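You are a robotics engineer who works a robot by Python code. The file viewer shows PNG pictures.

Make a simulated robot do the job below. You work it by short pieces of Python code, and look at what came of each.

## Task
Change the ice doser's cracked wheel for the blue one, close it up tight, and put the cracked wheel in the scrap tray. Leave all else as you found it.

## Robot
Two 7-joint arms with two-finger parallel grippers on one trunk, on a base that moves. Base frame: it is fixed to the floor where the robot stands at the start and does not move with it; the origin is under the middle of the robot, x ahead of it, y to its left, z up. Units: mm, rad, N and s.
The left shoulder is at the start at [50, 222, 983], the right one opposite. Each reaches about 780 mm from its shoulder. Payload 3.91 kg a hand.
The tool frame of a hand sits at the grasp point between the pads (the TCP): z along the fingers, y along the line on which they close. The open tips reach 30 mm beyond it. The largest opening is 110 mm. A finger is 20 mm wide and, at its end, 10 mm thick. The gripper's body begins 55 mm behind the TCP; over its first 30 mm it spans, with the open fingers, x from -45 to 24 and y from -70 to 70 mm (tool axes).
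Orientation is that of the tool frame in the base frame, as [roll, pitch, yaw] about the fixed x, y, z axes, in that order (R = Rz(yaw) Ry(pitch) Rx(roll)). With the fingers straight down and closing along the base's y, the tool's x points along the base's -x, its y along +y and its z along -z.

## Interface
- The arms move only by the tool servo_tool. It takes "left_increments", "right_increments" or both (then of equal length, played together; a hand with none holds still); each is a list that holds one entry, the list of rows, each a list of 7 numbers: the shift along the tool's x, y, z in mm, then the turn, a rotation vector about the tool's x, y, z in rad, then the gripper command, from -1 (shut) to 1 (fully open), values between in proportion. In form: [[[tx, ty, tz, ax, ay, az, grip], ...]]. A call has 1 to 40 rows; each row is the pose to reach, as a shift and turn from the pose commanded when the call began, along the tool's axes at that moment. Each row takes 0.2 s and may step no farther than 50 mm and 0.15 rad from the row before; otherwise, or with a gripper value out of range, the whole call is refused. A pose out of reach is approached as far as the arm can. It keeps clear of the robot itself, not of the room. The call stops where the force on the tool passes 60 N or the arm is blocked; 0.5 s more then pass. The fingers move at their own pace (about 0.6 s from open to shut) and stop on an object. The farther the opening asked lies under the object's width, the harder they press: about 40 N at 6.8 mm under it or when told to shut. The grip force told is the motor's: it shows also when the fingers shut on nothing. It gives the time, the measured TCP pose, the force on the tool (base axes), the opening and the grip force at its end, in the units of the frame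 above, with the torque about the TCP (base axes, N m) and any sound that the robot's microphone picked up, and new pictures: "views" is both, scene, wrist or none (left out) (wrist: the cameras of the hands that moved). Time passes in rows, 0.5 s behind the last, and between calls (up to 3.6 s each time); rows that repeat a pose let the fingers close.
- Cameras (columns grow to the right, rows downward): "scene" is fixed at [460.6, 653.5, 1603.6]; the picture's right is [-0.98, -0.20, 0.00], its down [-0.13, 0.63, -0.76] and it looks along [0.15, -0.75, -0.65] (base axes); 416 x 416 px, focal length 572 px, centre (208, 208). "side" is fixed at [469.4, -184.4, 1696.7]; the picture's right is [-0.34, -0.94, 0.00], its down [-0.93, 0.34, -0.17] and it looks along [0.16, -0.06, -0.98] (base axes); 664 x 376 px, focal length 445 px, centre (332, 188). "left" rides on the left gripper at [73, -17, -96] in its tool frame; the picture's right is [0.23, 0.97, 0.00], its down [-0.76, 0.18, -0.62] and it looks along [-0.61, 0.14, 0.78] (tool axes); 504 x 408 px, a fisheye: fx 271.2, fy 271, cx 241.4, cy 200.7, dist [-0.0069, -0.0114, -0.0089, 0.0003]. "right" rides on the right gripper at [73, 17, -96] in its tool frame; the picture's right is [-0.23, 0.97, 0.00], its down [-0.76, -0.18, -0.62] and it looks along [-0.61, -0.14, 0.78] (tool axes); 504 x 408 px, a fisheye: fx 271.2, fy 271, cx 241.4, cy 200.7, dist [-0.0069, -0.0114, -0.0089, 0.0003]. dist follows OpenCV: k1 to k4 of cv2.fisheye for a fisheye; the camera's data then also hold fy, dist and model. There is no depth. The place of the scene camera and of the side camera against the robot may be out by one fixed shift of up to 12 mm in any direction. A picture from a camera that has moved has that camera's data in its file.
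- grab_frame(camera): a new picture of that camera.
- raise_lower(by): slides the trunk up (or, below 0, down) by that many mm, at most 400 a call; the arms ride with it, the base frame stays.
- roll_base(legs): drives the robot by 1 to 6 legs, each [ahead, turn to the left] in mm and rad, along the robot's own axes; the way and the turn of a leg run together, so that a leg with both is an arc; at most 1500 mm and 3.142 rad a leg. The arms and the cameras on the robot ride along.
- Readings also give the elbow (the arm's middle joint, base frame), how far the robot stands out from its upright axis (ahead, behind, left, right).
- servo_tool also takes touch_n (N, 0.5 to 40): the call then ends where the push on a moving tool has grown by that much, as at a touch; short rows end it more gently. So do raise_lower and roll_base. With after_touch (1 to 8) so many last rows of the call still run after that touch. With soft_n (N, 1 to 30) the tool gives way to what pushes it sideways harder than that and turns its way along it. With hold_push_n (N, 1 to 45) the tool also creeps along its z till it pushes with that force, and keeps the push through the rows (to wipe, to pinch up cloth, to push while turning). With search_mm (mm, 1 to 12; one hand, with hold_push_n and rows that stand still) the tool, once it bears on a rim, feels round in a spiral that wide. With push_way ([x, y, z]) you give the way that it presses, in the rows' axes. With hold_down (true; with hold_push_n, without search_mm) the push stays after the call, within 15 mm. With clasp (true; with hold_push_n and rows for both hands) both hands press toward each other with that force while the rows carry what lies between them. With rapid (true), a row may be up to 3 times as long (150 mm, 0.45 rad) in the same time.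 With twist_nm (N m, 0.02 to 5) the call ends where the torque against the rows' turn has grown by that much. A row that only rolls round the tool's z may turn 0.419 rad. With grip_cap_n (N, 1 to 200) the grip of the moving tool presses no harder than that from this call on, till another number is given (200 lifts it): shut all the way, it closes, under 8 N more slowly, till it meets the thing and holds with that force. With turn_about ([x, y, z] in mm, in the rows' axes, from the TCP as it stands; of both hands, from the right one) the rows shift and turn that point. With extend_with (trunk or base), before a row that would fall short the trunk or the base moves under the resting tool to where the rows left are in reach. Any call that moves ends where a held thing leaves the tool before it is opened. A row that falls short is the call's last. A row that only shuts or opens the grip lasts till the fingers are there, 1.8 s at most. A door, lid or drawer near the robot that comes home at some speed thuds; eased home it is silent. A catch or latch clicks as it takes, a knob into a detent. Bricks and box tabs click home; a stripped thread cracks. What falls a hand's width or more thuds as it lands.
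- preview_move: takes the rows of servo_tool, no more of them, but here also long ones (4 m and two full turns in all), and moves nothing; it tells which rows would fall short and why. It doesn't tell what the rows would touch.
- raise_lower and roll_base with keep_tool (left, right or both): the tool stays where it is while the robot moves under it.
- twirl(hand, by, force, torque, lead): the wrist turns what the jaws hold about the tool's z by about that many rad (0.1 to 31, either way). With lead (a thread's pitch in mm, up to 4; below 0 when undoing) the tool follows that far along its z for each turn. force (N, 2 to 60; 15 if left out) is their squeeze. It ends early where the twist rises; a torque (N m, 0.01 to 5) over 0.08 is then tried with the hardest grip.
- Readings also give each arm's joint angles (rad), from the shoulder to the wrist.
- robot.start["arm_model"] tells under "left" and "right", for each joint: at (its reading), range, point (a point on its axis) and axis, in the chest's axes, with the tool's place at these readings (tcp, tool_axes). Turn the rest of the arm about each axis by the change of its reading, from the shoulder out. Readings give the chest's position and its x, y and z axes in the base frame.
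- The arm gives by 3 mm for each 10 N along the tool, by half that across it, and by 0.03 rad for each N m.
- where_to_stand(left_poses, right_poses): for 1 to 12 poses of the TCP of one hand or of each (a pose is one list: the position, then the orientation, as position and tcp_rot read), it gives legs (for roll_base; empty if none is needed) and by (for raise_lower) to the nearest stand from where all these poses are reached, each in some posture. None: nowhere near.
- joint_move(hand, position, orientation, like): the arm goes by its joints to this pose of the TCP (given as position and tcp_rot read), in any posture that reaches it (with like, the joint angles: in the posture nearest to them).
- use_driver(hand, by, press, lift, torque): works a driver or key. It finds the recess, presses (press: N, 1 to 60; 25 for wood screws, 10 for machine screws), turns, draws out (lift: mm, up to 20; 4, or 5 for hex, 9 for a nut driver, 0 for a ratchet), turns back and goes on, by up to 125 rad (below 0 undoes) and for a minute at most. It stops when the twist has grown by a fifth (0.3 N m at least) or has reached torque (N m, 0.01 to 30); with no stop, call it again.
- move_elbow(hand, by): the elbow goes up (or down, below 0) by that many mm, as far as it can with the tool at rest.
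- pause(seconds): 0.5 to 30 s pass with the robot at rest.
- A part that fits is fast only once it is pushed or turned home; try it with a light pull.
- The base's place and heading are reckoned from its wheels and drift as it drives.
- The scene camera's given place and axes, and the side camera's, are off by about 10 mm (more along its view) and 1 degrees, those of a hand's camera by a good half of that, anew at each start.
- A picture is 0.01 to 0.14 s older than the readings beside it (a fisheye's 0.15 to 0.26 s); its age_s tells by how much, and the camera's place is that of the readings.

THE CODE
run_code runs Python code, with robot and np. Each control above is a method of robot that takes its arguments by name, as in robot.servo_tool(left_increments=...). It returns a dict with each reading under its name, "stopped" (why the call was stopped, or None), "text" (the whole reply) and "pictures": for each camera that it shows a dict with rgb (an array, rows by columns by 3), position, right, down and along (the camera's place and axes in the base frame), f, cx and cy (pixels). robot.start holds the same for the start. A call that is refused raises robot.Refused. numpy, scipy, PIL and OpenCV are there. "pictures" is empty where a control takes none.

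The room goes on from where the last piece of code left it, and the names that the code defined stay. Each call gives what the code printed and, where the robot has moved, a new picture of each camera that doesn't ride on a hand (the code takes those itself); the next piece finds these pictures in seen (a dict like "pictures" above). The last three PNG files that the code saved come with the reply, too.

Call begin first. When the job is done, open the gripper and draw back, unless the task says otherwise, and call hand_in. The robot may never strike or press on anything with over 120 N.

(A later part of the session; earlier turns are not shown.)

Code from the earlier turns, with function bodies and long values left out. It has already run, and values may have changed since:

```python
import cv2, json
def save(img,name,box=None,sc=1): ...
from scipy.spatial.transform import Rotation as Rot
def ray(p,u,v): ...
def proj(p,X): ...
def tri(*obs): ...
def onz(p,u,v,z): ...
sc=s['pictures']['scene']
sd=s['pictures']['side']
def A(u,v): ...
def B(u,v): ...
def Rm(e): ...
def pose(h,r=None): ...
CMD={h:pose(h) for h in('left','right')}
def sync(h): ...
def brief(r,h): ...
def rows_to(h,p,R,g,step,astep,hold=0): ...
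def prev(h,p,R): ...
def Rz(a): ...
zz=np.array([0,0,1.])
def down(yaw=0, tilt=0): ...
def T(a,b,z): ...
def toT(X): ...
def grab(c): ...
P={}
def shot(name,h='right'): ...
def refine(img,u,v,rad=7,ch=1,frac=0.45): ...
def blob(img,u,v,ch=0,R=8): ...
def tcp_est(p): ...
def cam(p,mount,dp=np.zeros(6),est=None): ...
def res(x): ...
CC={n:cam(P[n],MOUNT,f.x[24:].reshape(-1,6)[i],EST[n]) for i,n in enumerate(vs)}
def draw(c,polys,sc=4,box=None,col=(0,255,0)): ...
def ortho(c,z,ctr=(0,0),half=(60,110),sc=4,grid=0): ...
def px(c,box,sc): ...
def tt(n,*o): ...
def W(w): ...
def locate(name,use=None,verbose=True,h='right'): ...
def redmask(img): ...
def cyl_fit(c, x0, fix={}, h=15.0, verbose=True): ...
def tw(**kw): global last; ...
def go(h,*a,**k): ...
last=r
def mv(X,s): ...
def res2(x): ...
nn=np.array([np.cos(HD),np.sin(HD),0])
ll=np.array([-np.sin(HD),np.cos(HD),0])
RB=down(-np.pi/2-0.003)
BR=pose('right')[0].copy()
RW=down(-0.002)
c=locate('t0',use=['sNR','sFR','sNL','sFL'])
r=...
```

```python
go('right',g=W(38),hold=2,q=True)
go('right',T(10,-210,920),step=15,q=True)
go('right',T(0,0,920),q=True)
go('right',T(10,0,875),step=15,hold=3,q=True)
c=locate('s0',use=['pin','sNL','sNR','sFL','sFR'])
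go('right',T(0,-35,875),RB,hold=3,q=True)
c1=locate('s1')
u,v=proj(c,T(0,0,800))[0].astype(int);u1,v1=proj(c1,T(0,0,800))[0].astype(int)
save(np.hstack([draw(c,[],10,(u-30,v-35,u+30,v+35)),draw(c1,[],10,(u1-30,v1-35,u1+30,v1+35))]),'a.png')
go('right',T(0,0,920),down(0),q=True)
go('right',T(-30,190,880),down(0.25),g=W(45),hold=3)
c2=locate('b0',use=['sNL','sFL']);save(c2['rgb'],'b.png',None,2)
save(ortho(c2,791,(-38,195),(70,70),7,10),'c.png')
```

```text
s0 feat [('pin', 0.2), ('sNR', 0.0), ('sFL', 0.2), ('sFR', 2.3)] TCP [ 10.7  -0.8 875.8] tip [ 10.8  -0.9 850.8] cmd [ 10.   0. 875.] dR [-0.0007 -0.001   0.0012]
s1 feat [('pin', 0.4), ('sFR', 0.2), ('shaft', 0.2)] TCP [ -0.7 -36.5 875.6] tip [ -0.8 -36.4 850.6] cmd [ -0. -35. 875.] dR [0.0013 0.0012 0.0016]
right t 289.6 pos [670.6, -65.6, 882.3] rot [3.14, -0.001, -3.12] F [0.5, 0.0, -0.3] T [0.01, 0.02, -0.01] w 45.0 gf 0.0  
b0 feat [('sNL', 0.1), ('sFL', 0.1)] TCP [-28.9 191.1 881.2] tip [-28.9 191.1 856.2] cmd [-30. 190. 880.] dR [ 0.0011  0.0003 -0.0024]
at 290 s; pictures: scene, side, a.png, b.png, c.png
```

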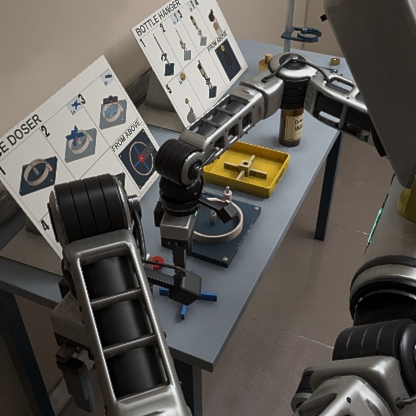

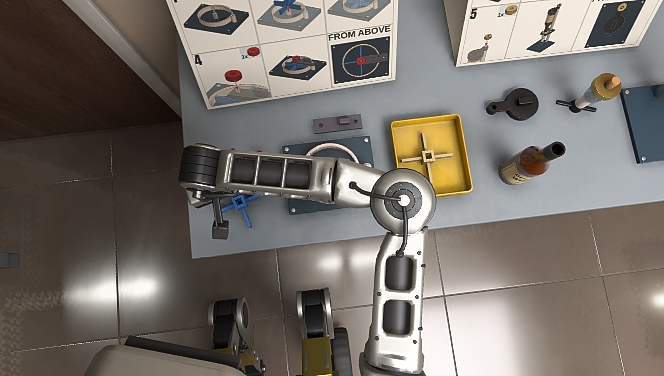

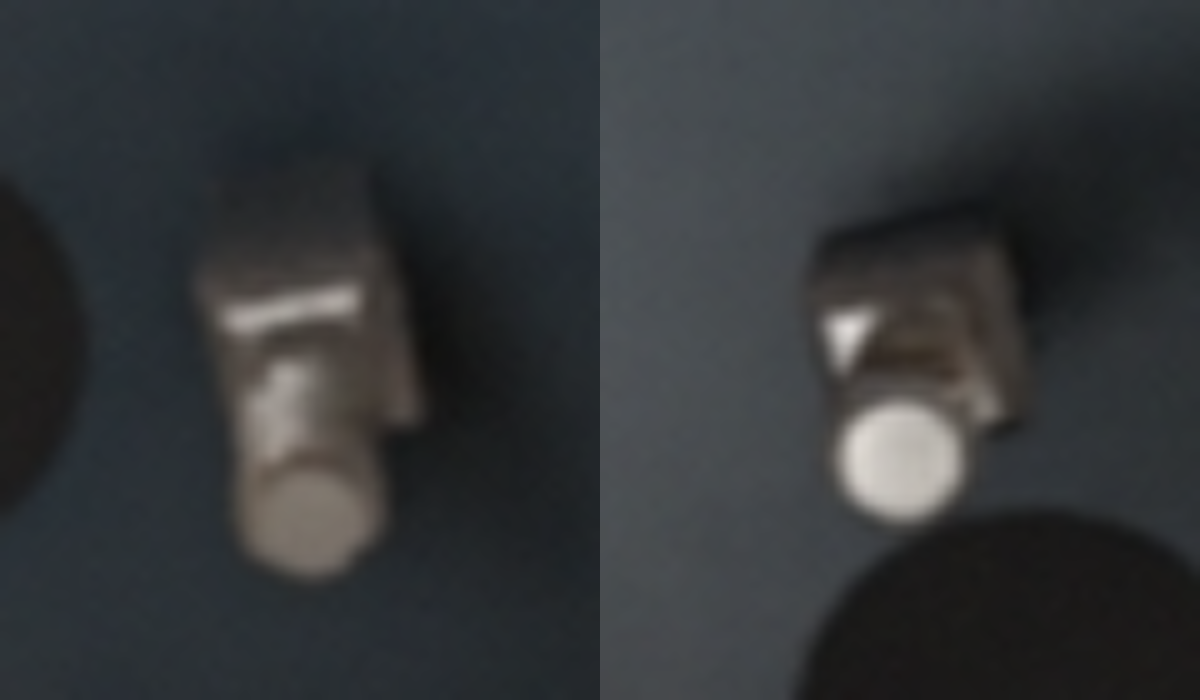

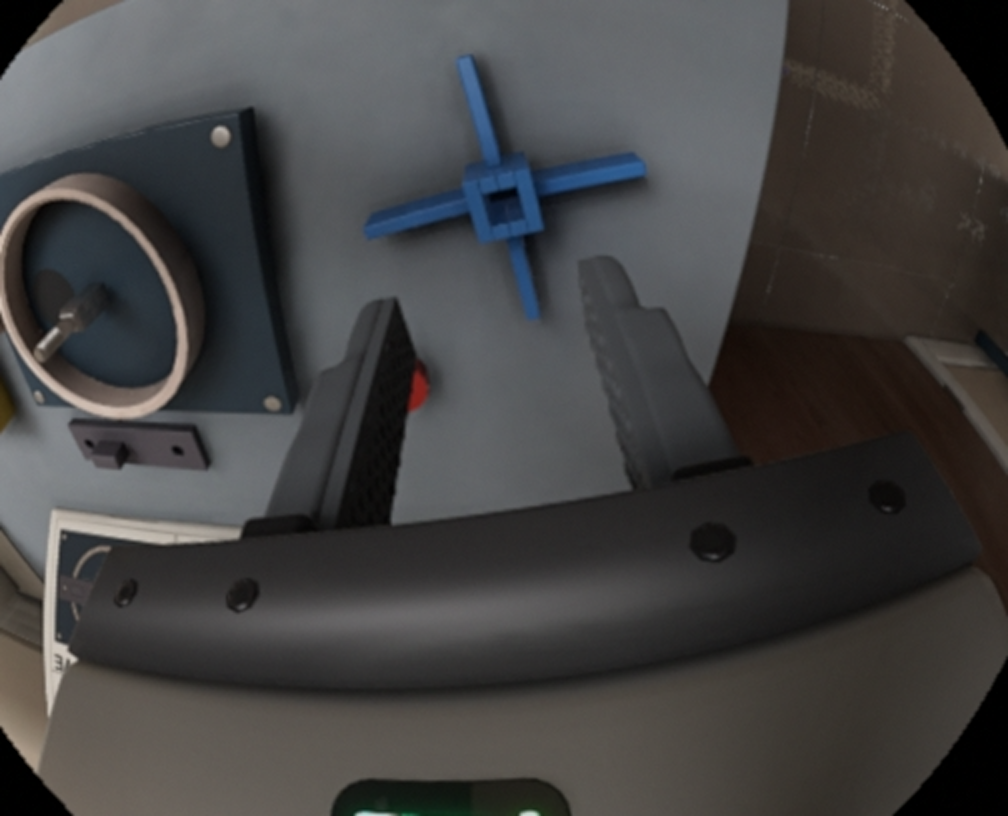

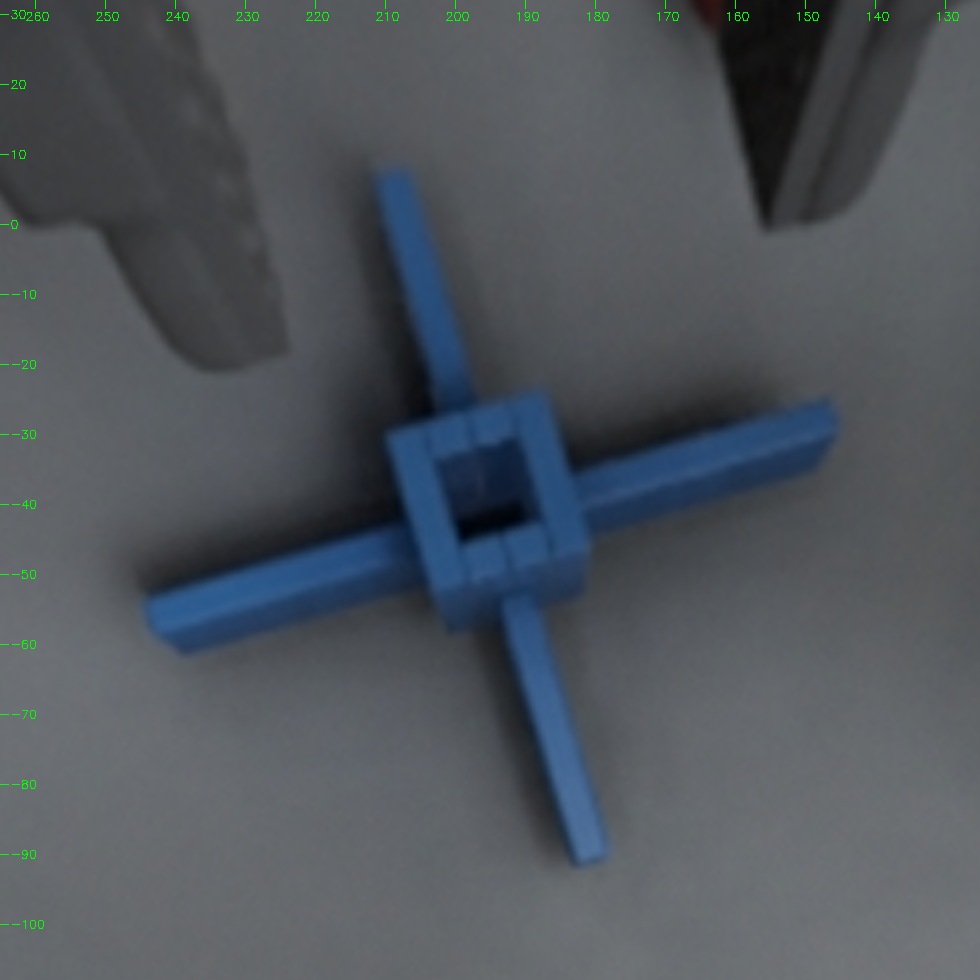

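```python
BB=T(-38.5,194.5,0);RBl=down(0.283)
go('right',BB+835*zz,RBl,g=W(38),step=10,hold=3)
c2=locate('b1',use=['sNL','sFL'])
def tool_ortho(c,zt,half=(65,65),sc=7,ctr=(0,0),grid=10):
    pos,R=c['T']
    a=ctr[0]-half[0]+np.arange(2*half[0]*sc)/sc;b=ctr[1]+half[1]-np.arange(2*half[1]*sc)/sc
    Bb,Aa=np.meshgrid(b,a);X=pos+Aa[...,None]*R[:,0]+Bb[...,None]*R[:,1]+zt*R[:,2]
    uv=proj(c,X.reshape(-1,3)).reshape(*Aa.shape,2).astype(np.float32)
    im=cv2.remap(c['rgb'],uv[...,0],uv[...,1],cv2.INTER_CUBIC)
    return im
def cross(im,sc,r=(12,)):
    h,w=im.shape[:2];im=im.copy()
    cv2.line(im,(w//2,0),(w//2,h),(0,255,0),1);cv2.line(im,(0,h//2),(w,h//2),(0,255,0),1)
    for q in r:cv2.rectangle(im,(int(w/2-q*sc),int(h/2-q*sc)),(int(w/2+q*sc),int(h/2+q*sc)),(255,255,0),1)
    return im
zt=c2['T'][0][2]-790
save(cross(tool_ortho(c2,zt,(30,30),12),12),'a.png')
save(cross(tool_ortho(c2,zt+13),7,()),'b.png')
```

```text
right t 291.3 pos [660.0, -58.6, 837.5] rot [3.139, 0.0, -3.083] F [1.1, 0.0, 1.3] T [-0.04, -0.01, 0.0] w 37.9 gf 0.0  
b1 feat [('sNL', 0.1), ('sFL', 0.1)] TCP [-39.3 194.5 836.1] tip [-39.3 194.5 811.1] cmd [-38.5 194.5 835. ] dR [0.0009 0.0009 0.0001]
at 291 s; pictures: scene, side, a.png, b.png
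```

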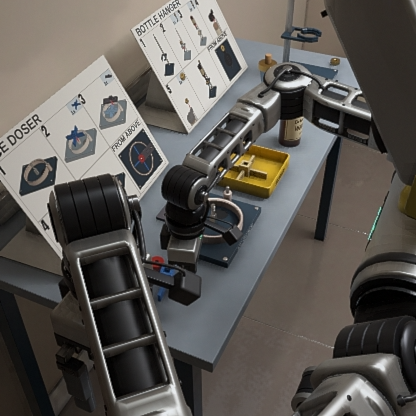

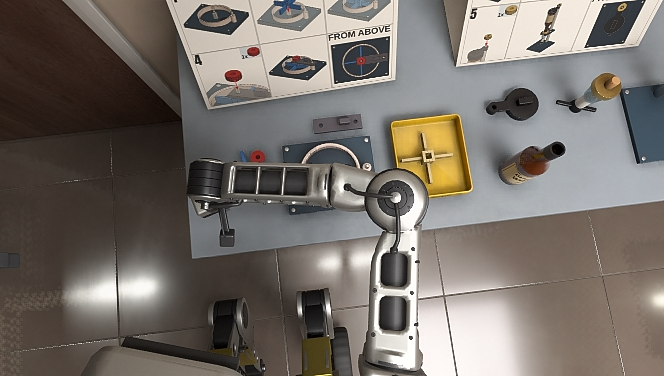

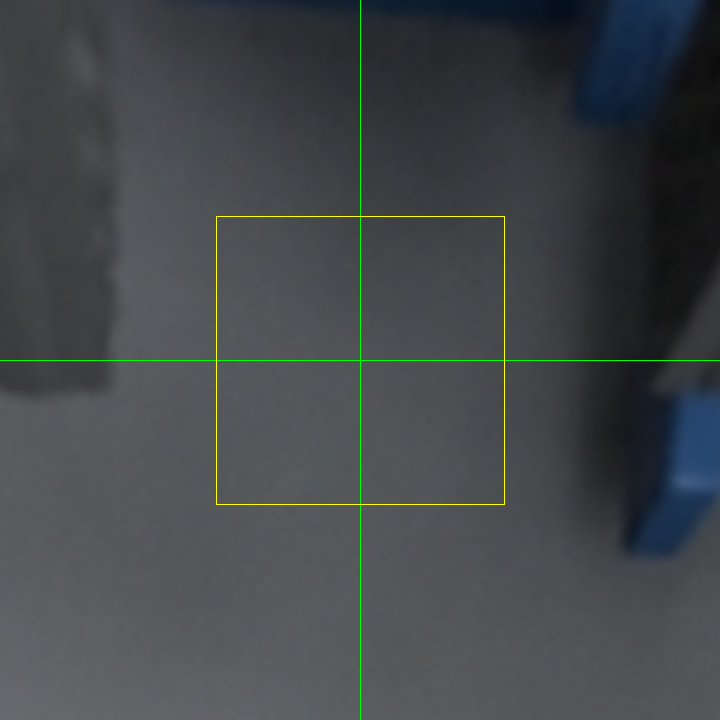

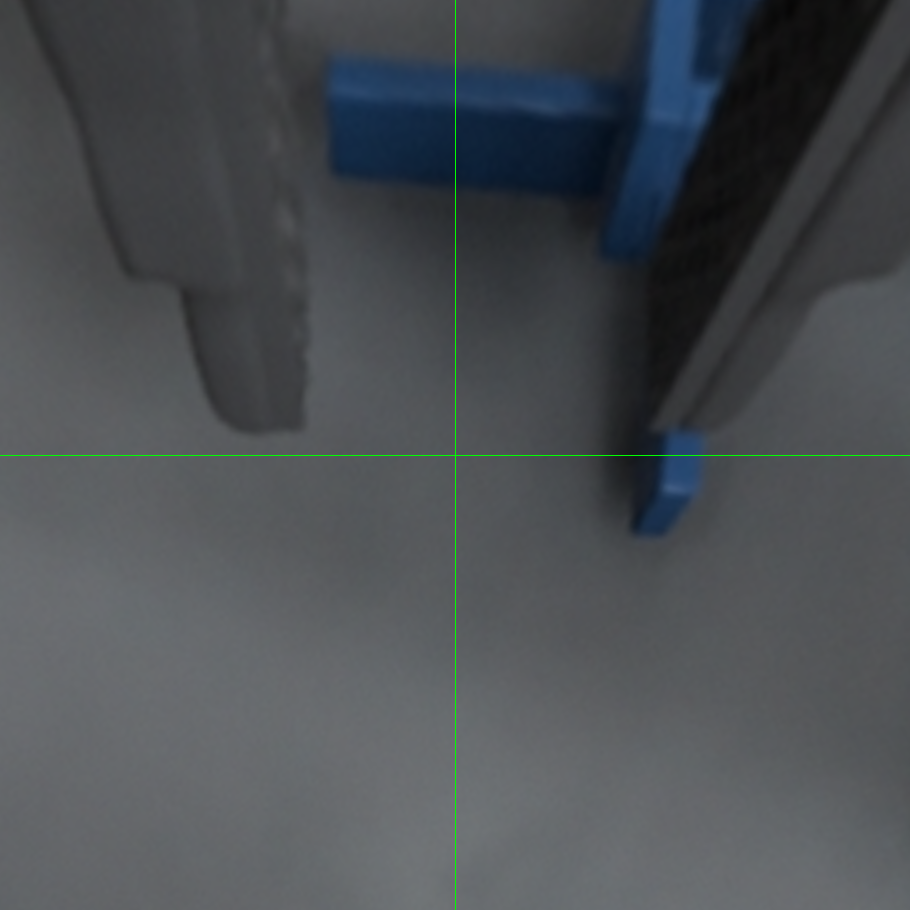

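```python
print(last['text'])
save(P['b1']['rgb'],'a.png',None,2)
go('right',T(-10,180,900),down(0.2),g=W(70),step=15,hold=3)
c2=locate('b2',use=['sNL','sFL']);save(c2['rgb'],'b.png',None,2)
save(ortho(c2,790,(10,160),(90,90),5,10),'c.png')
```

```text
time_s: 291.3
left_position: [652.8, 290.2, 1080.0]
left_tcp_rot: [-3.141, 0.0, 2.902]
left_force: [0.3, -0.9, -0.3]
left_mean force: [0.14, 0.39, -0.08]
left_torque: [0.02, 0.01, 0.01]
left_gripper_width: 110.2
left_gripper_force: 0.0
left_joint angles: [2.443, 1.278, -1.841, 1.972, -1.101, 1.988, -2.379]
left_elbow: [497.6, 500.1, 1144.6]
right_position: [660.0, -58.6, 837.5]
right_tcp_rot: [3.139, 0.0, -3.083]
right_force: [1.1, 0.0, 1.3]
right_mean force: [0.11, -0.43, -0.18]
right_torque: [-0.04, -0.01, 0.0]
right_gripper_width: 37.9
right_gripper_force: 0.0
right_joint angles: [1.62, 0.251, -1.761, 1.655, -1.536, 1.389, -2.044]
right_elbow: [529.8, -310.2, 1080.5]
right joints allow a turn about the tool's z of: [5.061, -0.873]
trunk travel left (down, up): [-306.0, 176.0]
robot x, y, heading: [258.1, 40.8, -0.238]
stands out: [460.0, 293.0, 567.0, 335.0]
chest position: [260.8, 40.9, 1068.8]
chest axes: [[0.9713, -0.2377, 0.0], [0.2377, 0.9713, 0.0], [0.0, 0.0, 1.0]]
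right t 293.0 pos [685.5, -79.4, 903.0] rot [3.138, -0.001, 3.12] F [0.0, 0.0, 0.0] T [-0.02, 0.02, -0.04] w 69.9 gf 0.0  
b2 feat [('sNL', 0.0)] TCP [ -9.6 179.5 901.5] tip [ -9.6 179.6 876.5] cmd [-10. 180. 900.] dR [0.0026 0.0001 0.0018]
at 293 s; pictures: scene, side, a.png, b.png, c.png
```

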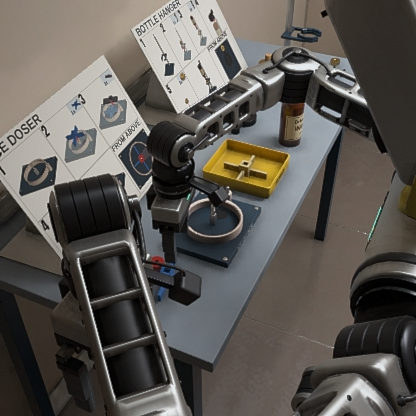

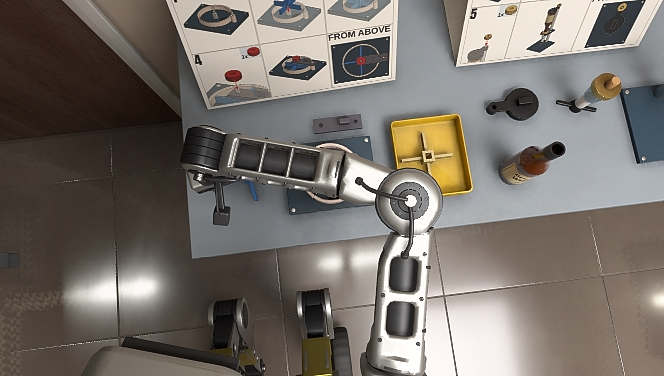

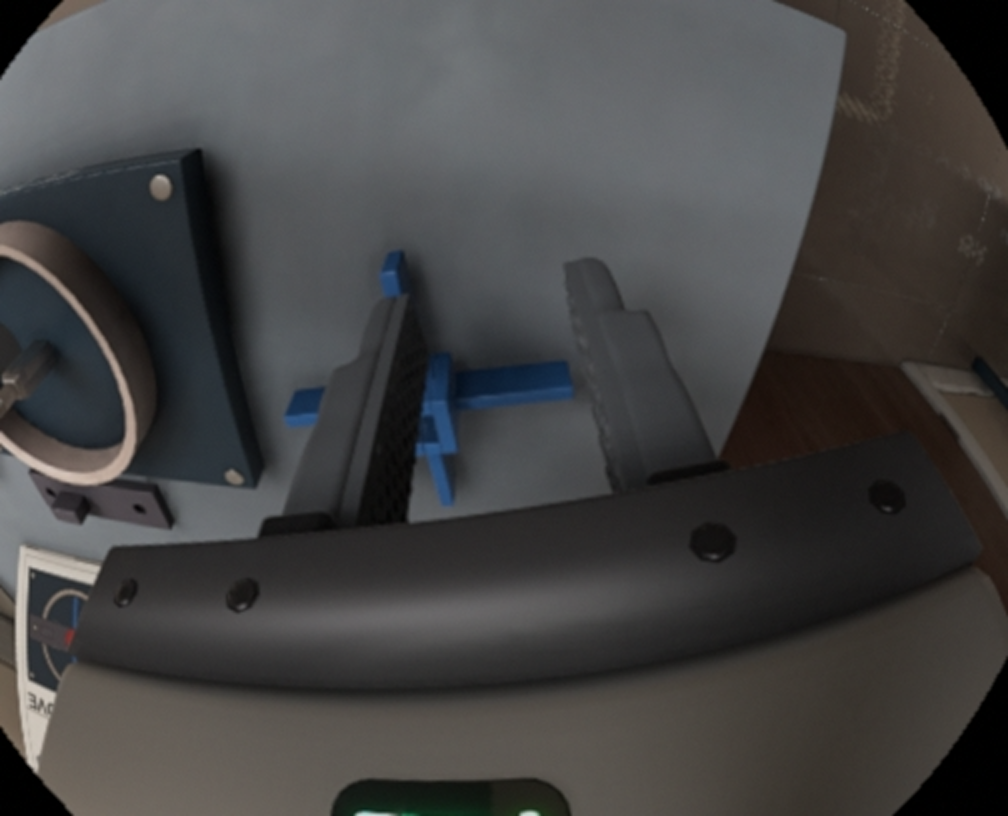

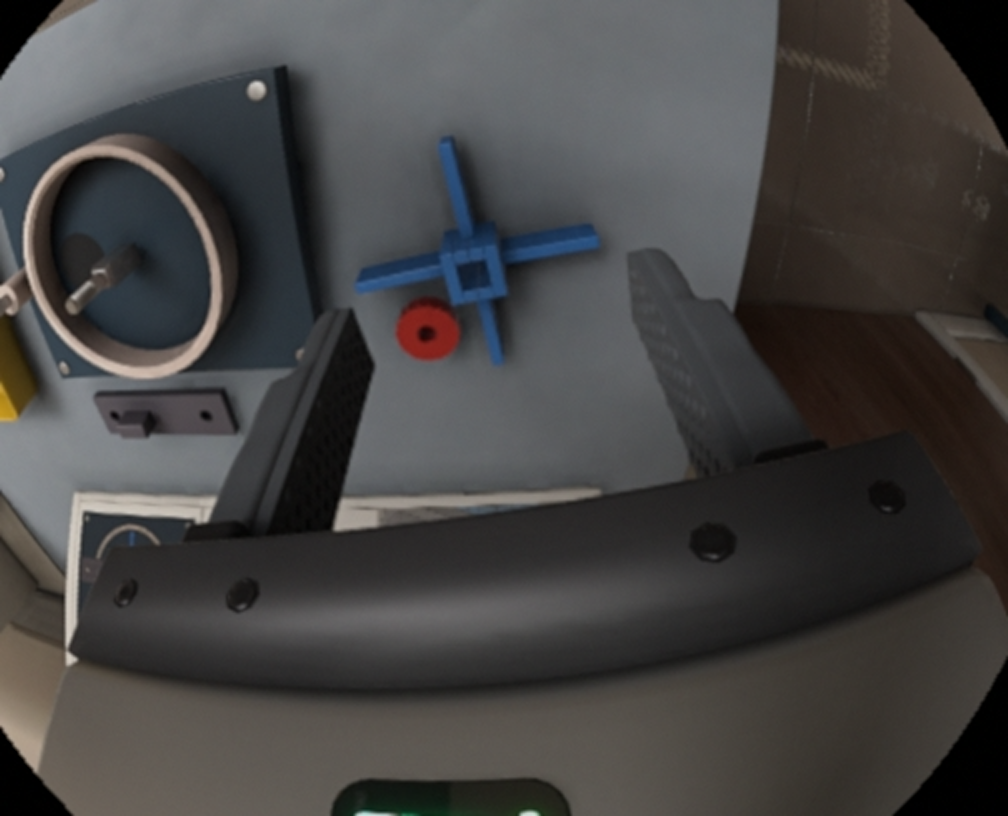

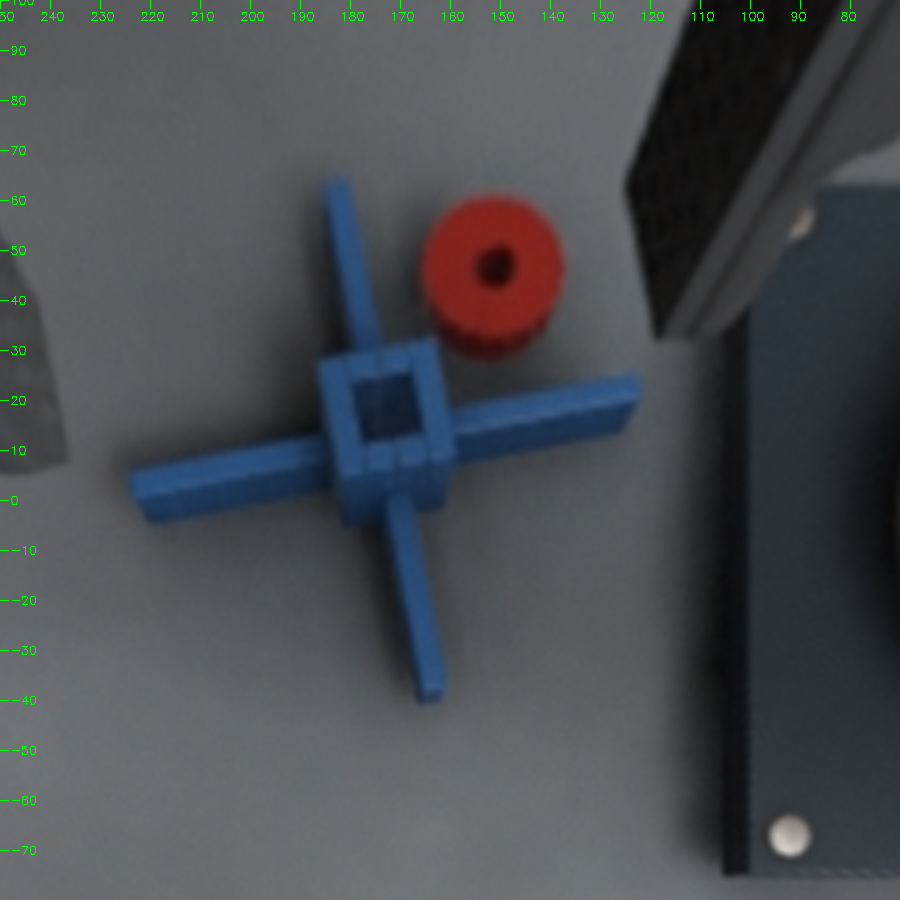

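```python
BB=T(19,172.6,0);RBl=down(0.189)
go('right',BB+880*zz,RBl,g=W(38),step=15,q=True)
go('right',BB+838*zz,RBl,step=6,hold=3,touch_n=3)
c2=locate('b3',use=['sNL','sFL'])
zt=c2['T'][0][2]-790
save(cross(tool_ortho(c2,zt,(30,30),12),12),'a.png')
save(cross(tool_ortho(c2,zt+13),7,()),'b.png')
```

```text
right t 296.6 pos [711.4, -93.3, 839.8] rot [3.138, -0.005, 3.104] F [-0.6, -1.7, 0.3] T [-0.03, -0.01, 0.0] w 38.2 gf 0.1  
b3 feat [('sNL', 0.1), ('sFL', 0.2)] TCP [ 18.6 172.9 838.5] tip [ 18.5 172.9 813.5] cmd [ 19.  172.6 838. ] dR [0.0019 0.003  0.0002]
at 297 s; pictures: scene, side, a.png, b.png
```

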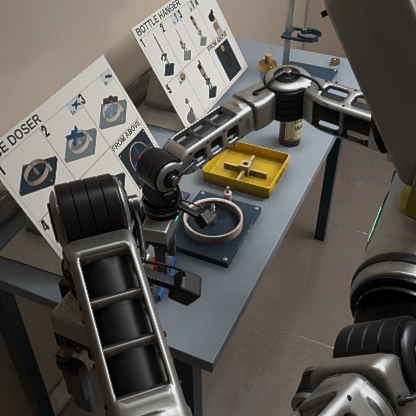

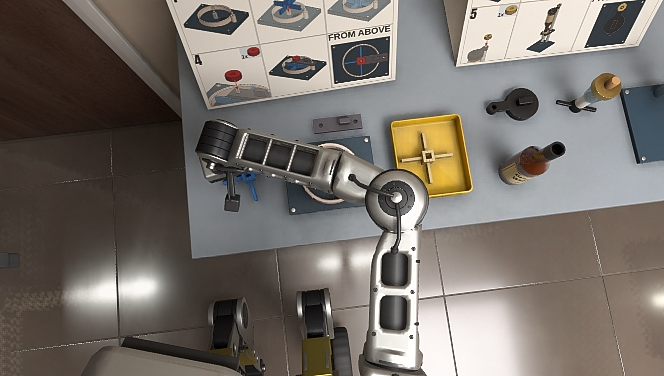

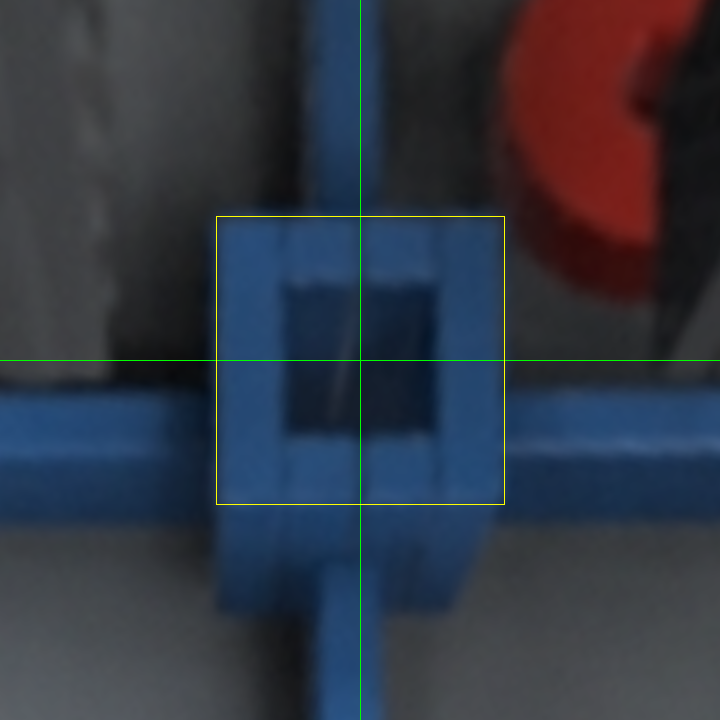

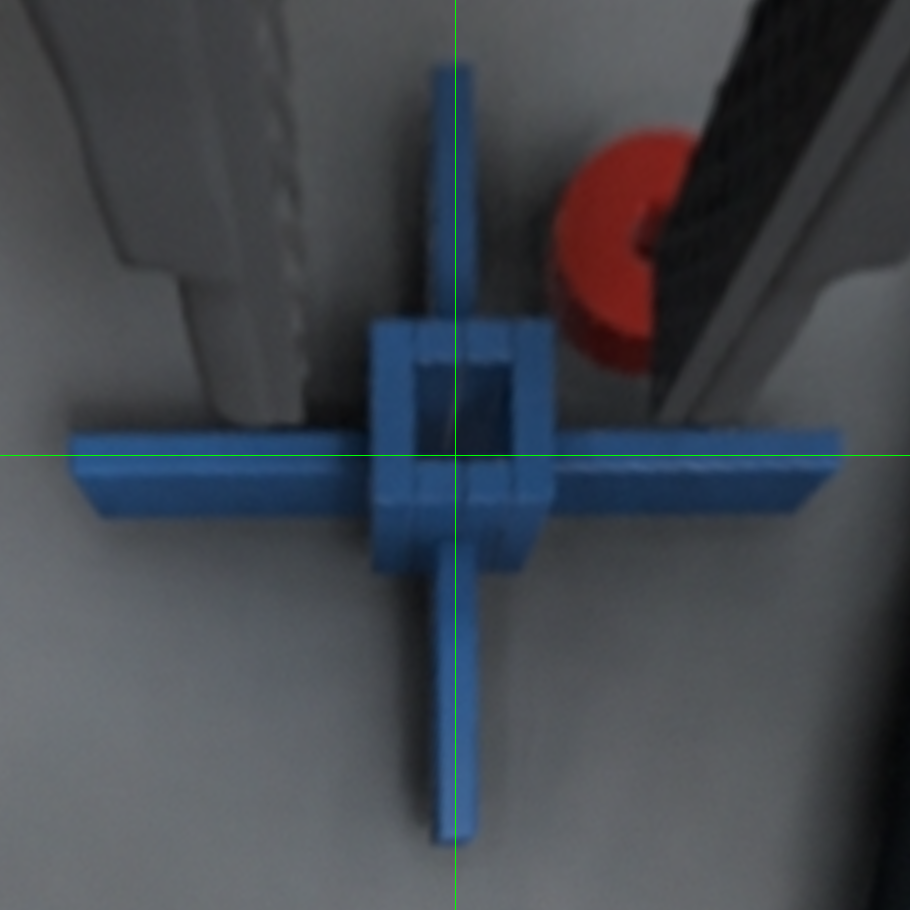

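```python
RBl=down(0.193)
go('right',BB+0.2*nn+810*zz,RBl,step=4,touch_n=4)
go('right',g=-1,hold=5,grip_cap_n=35)
go('right',BB+830*zz,step=4,q=True)
go('right',BB+900*zz,step=12,hold=2)
c2=locate('b4',use=['sNL','sFL'])
a=cross(tool_ortho(CC['w3'],19.5,(22,22),14),14,(12,6.25));b=cross(tool_ortho(c2,19.5,(22,22),14),14,(12,6.25))
save(np.hstack([a,b]),'a.png')
save(np.hstack([cross(tool_ortho(CC['w3'],32.5,(62,62),6),6,()),cross(tool_ortho(c2,32.5,(62,62),6),6,())]),'b.png')
```

```text
right t 298.6 pos [712.2, -91.6, 812.8] rot [3.138, -0.005, 3.104] F [-0.7, 0.7, -0.2] T [-0.01, 0.0, -0.01] w 38.2 gf 0.0  
right t 300.6 pos [712.1, -91.7, 812.7] rot [3.138, -0.006, 3.106] F [-0.5, 0.3, -0.2] T [0.01, 0.01, -0.02] w 23.2 gf 31.4  
right t 304.0 pos [710.9, -93.3, 902.9] rot [3.138, -0.006, 3.106] F [-0.3, 0.0, -0.4] T [-0.02, -0.01, 0.01] w 23.2 gf 31.3  
b4 feat [('sNL', 0.5), ('sFL', 0.6)] TCP [ 18.1 172.2 902.1] tip [ 18.  172.2 877.1] cmd [ 19.  172.6 900. ] dR [ 0.0021  0.0037 -0.001 ]
at 304 s; pictures: scene, side, a.png, b.png
```

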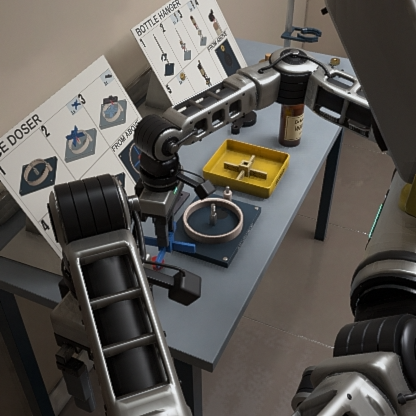

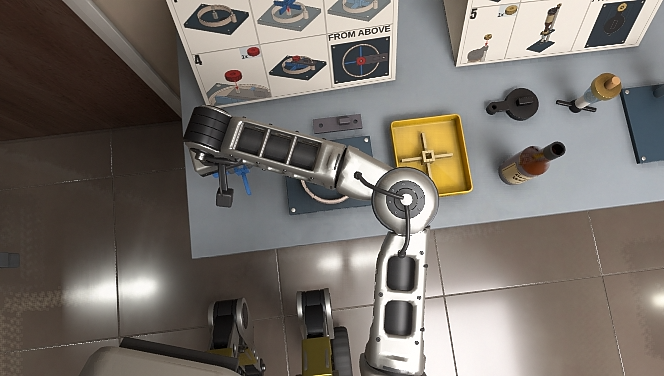

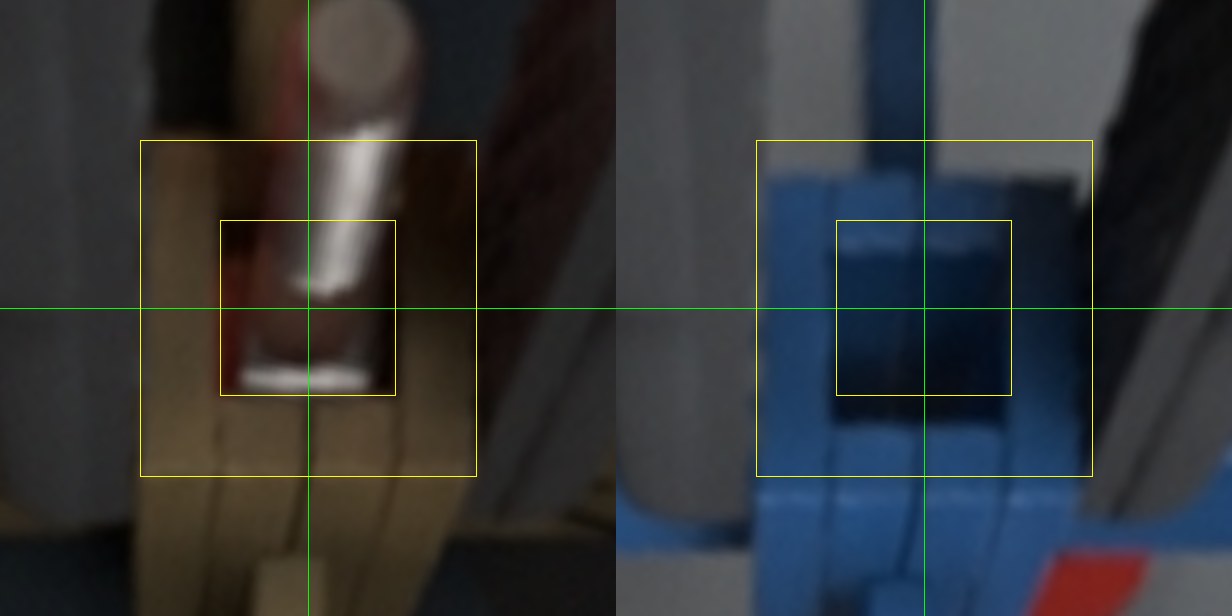

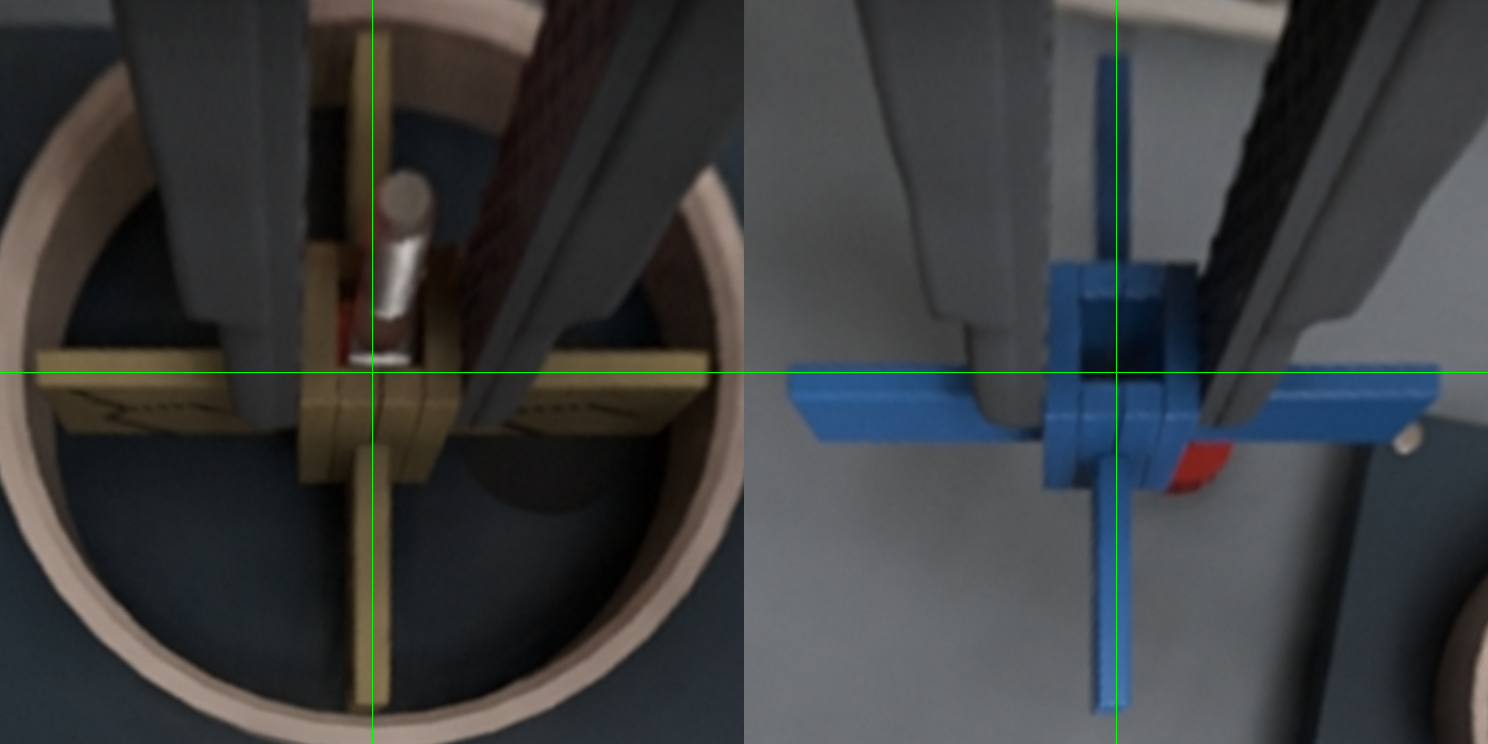

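```python
go('right',T(0,0,915),RW,hold=1,q=True)
WB=T(-0.2,0.5,0)
go('right',WB+888*zz,RW,step=8,hold=3)
U=['pin','sNL','sNR','sFL','sFR']
c=locate('i0',use=U);save(c['rgb'],'a.png',None,2)
save(cross(tool_ortho(c,23.3,(22,22),14),14,(12,6.25)),'b.png')
```

```text
right t 307.2 pos [652.7, -257.7, 887.5] rot [3.134, -0.003, 2.917] F [-0.1, -0.3, -0.2] T [-0.01, -0.01, 0.02] w 23.2 gf 31.3  
i0 feat [('sNL', 0.1), ('sNR', 0.2), ('sFL', 0.1), ('sFR', 0.1)] TCP [ -0.5  -0.9 887.6] tip [ -0.6  -0.8 862.6] cmd [ -0.2   0.5 888. ] dR [0.0047 0.0008 0.0034]
at 307 s; pictures: scene, side, a.png, b.png
```

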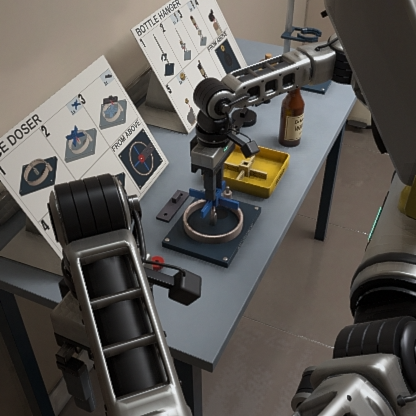

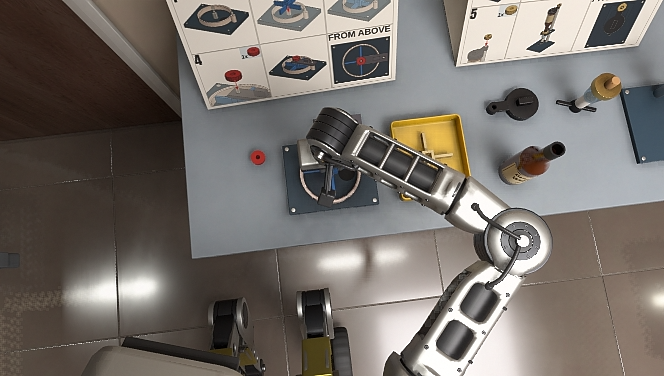

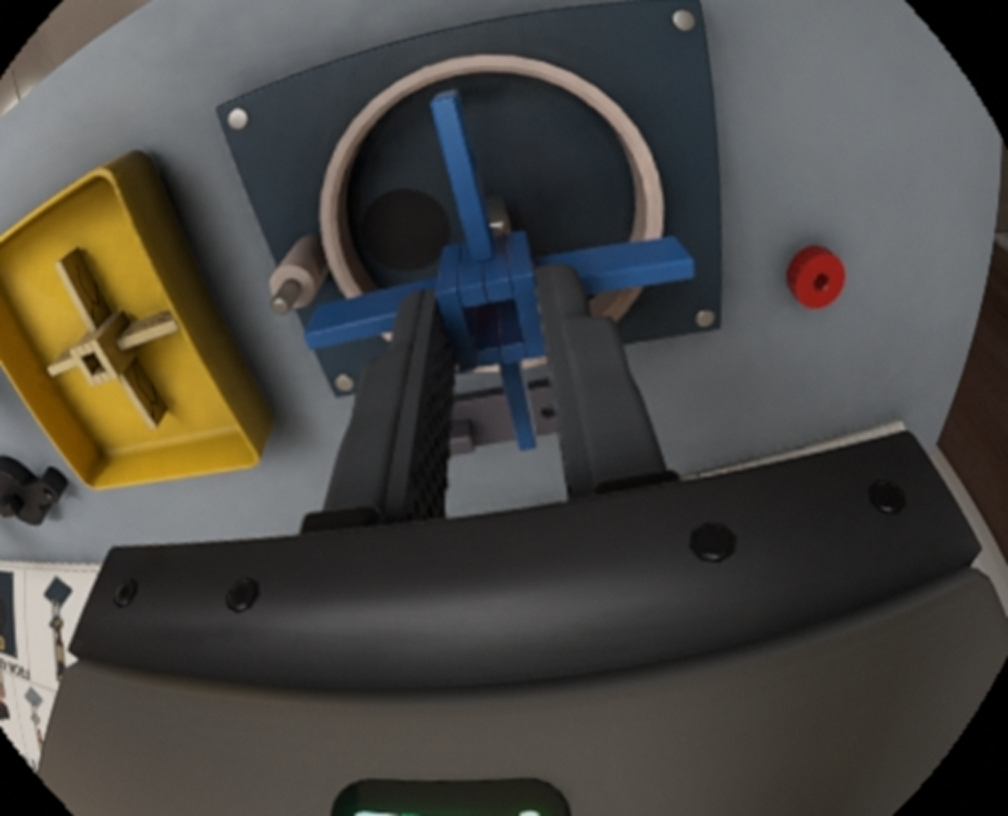

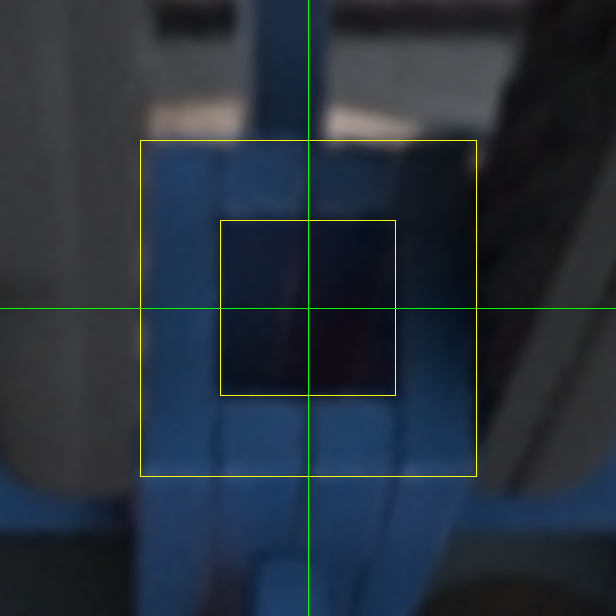

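```python
def correct(c,ptgt,Rtgt,gain=1.0):
    # command that brings the true pose to the target
    pos,R=c['T'];pc,Rcm=CMD['right']
    dp=(np.array(ptgt)-pos);dR=Rot.from_matrix(Rtgt@R.T).as_rotvec()
    return pc+gain*dp,Rot.from_rotvec(gain*dR).as_matrix()@Rcm
p_,R_=correct(c,T(0,0,887),down(0))
go('right',p_,R_,hold=3,q=True)
c=locate('i1',use=U)
r=go('right',CMD['right'][0]-24*zz,step=2,touch_n=3)
c=locate('i2',use=U);save(c['rgb'],'a.png',(130,20,380,240),4)
```

```text
i1 feat [('sNL', 0.1), ('sNR', 0.1), ('sFL', 0.2), ('sFR', 0.0)] TCP [ -0.2   0.6 887.5] tip [ -0.1   0.5 862.5] cmd [  0.3   1.4 887.4] dR [ 0.0016 -0.0009 -0.0027]
right t 311.1 pos [656.5, -255.9, 865.3] rot [3.142, 0.002, 2.909] F [0.3, 0.0, -0.4] T [-0.01, -0.02, 0.02] w 23.2 gf 31.4  
i2 feat [('pin', 0.3), ('sNL', 0.2), ('sNR', 0.1), ('sFL', 0.1), ('sFR', 0.1)] TCP [  0.5   0.6 864.8] tip [  0.6   0.5 839.8] cmd [  0.3   1.4 863.4] dR [ 0.0025 -0.0006 -0.0027]
at 311 s; pictures: scene, side, a.png
```

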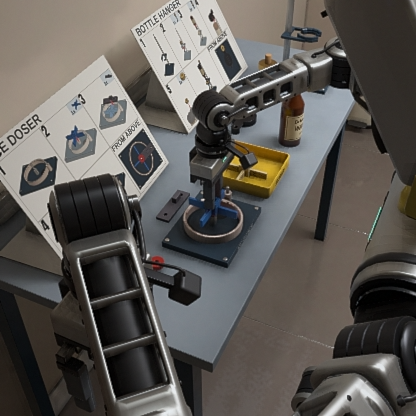

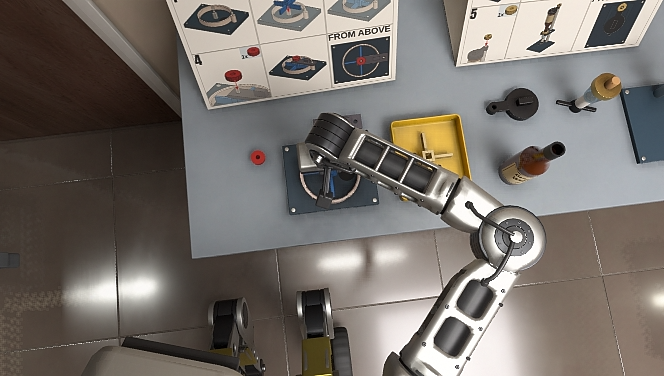

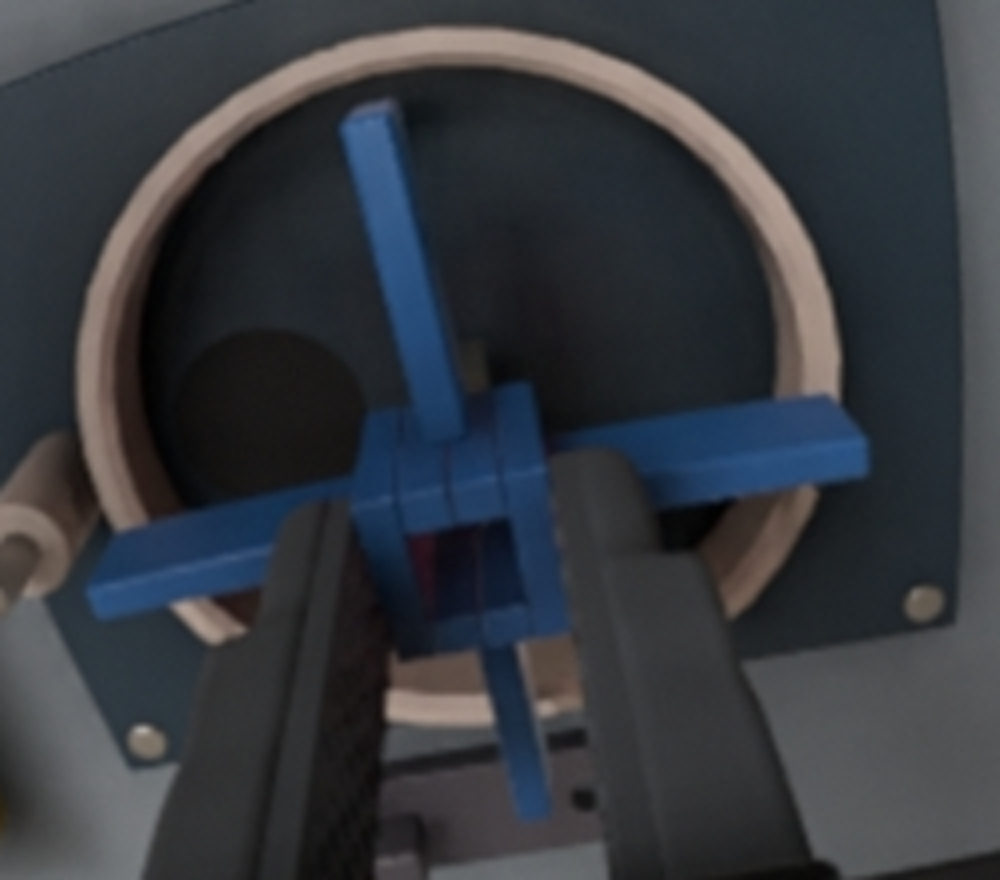

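```python
go('right',CMD['right'][0]-0.5*nn-0.5*ll-2*zz,Rz(0.002)@CMD['right'][1],hold=2,q=True)
c=locate('i3',use=U)
r=go('right',CMD['right'][0]*[1,1,0]+822*zz,step=1.3,touch_n=5)
c=locate('i4',use=U);save(c['rgb'],'a.png',(130,20,380,240),4)
```

```text
i3 feat [('pin', 0.3), ('sNL', 0.1), ('sNR', 0.3), ('sFL', 0.1), ('sFR', 0.2)] TCP [  0.2  -0.7 861.9] tip [  0.2  -0.7 836.9] cmd [ -0.2   0.9 861.4] dR [ 0.0021 -0.0004  0.0027]
right t 318.4 pos [654.1, -256.7, 829.5] rot [3.139, 0.0, 2.917] F [0.6, -0.2, 0.3] T [0.01, 0.05, -0.01] w 23.2 gf 31.7 STOP stopped in row 31 (right hand): the force on the tool changed by as much as was asked; the commanded pose now lies on the row's line, as far along as the tool got
i4 feat [('pin', 0.1), ('sNL', 0.3), ('sNR', 0.4), ('sFL', 0.7), ('sFR', 0.4)] TCP [ -0.2   0.  827.8] tip [ -0.3   0.1 802.8] cmd [ -0.7  -0.1 829.5] dR [-0.0003  0.0037  0.0011]
at 318 s; pictures: scene, side, a.png
```

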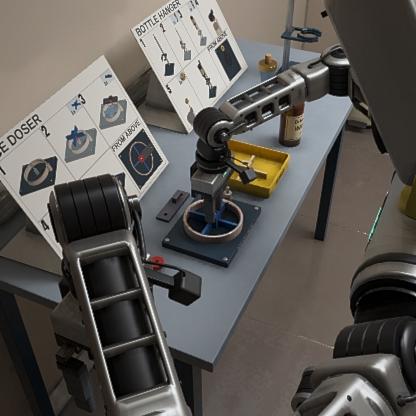

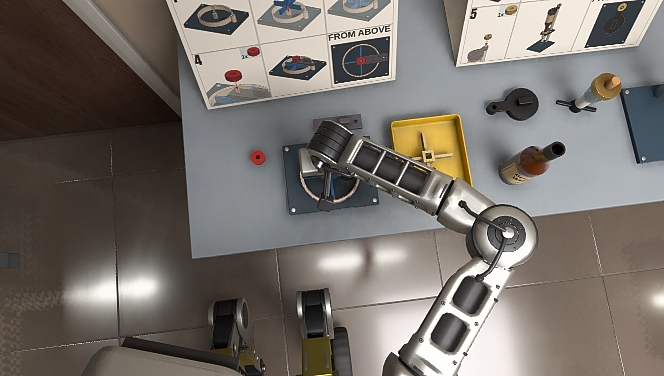

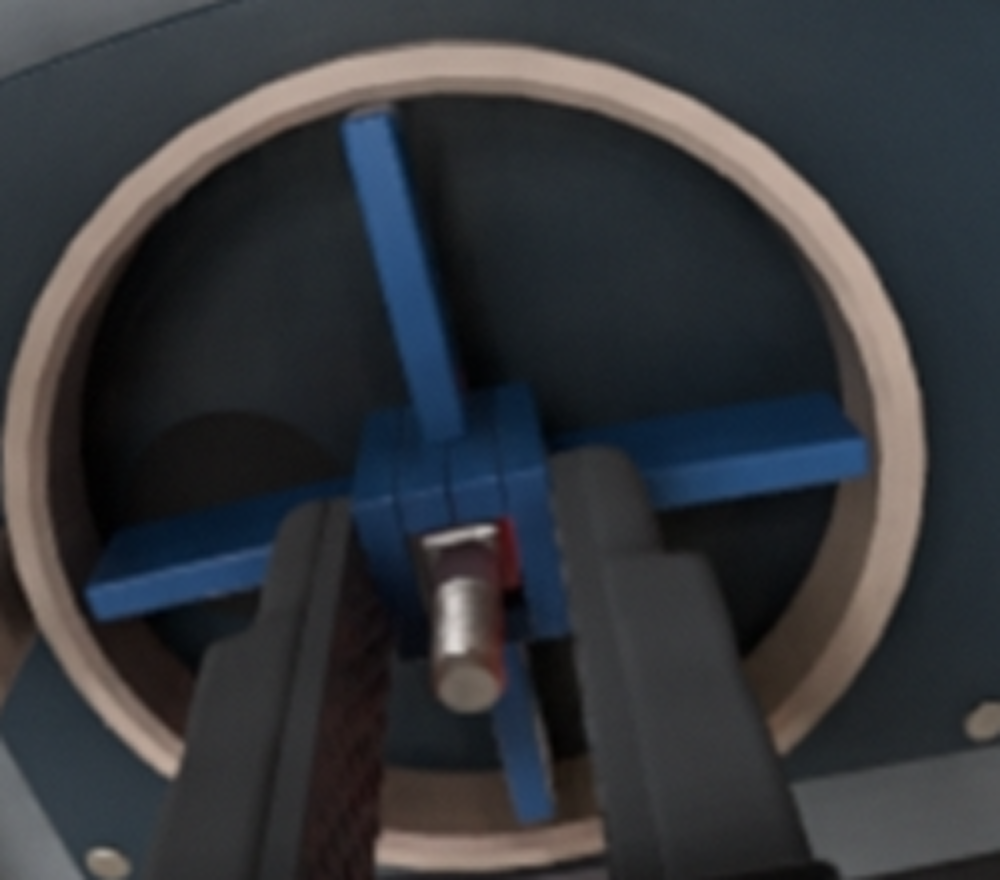

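```python
r=go('right',CMD['right'][0]-4*zz,step=0.5,touch_n=8)
go('right',g=W(38),hold=2,q=True)
go('right',T(-0.3,0.3,880),down(0),step=8,hold=3,q=True)
c=locate('i5',use=U)
save(np.hstack([cross(ortho(CC['w1'],805,(0,0),(30,30),10,5),10),cross(ortho(c,805,(0,0),(30,30),10,5),10)]),'a.png')
# on to the bridge
go('right',BR*[1,1,0]+880*zz,RB,g=W(28),q=True)
go('right',BR+25*zz,step=10,hold=3)
c=locate('r0',use=['sFL','sFR']);save(c['rgb'],'b.png',None,2)
```

```text
right t 320.9 pos [654.3, -256.7, 829.4] rot [3.139, -0.002, 2.917] F [-1.0, 0.0, 0.9] T [0.02, 0.05, 0.03] w 23.2 gf 31.9 STOP stopped in row 8 (right hand): the force on the tool changed by as much as was asked; the commanded pose now lies on the row's line, as far along as the tool got
i5 feat [('pin', 0.1), ('sNL', 0.0), ('sNR', 0.1), ('sFL', 0.3)] TCP [  0.2   0.7 878.7] tip [  0.2   0.6 853.7] cmd [ -0.3   0.3 880. ] dR [-0.0039  0.0016  0.0023]
right t 329.5 pos [754.8, -324.6, 825.0] rot [3.141, 0.005, 1.343] F [1.0, -0.6, 0.6] T [0.01, 0.01, -0.02] w 27.7 gf 0.2  
r0 feat [('sFR', 0.1)] TCP [115.  -43.5 825.1] tip [115.  -43.6 800.1] cmd [112.3 -44.3 825.9] dR [-0.0033  0.0004  0.0001]
at 330 s; pictures: scene, side, a.png, b.png
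```

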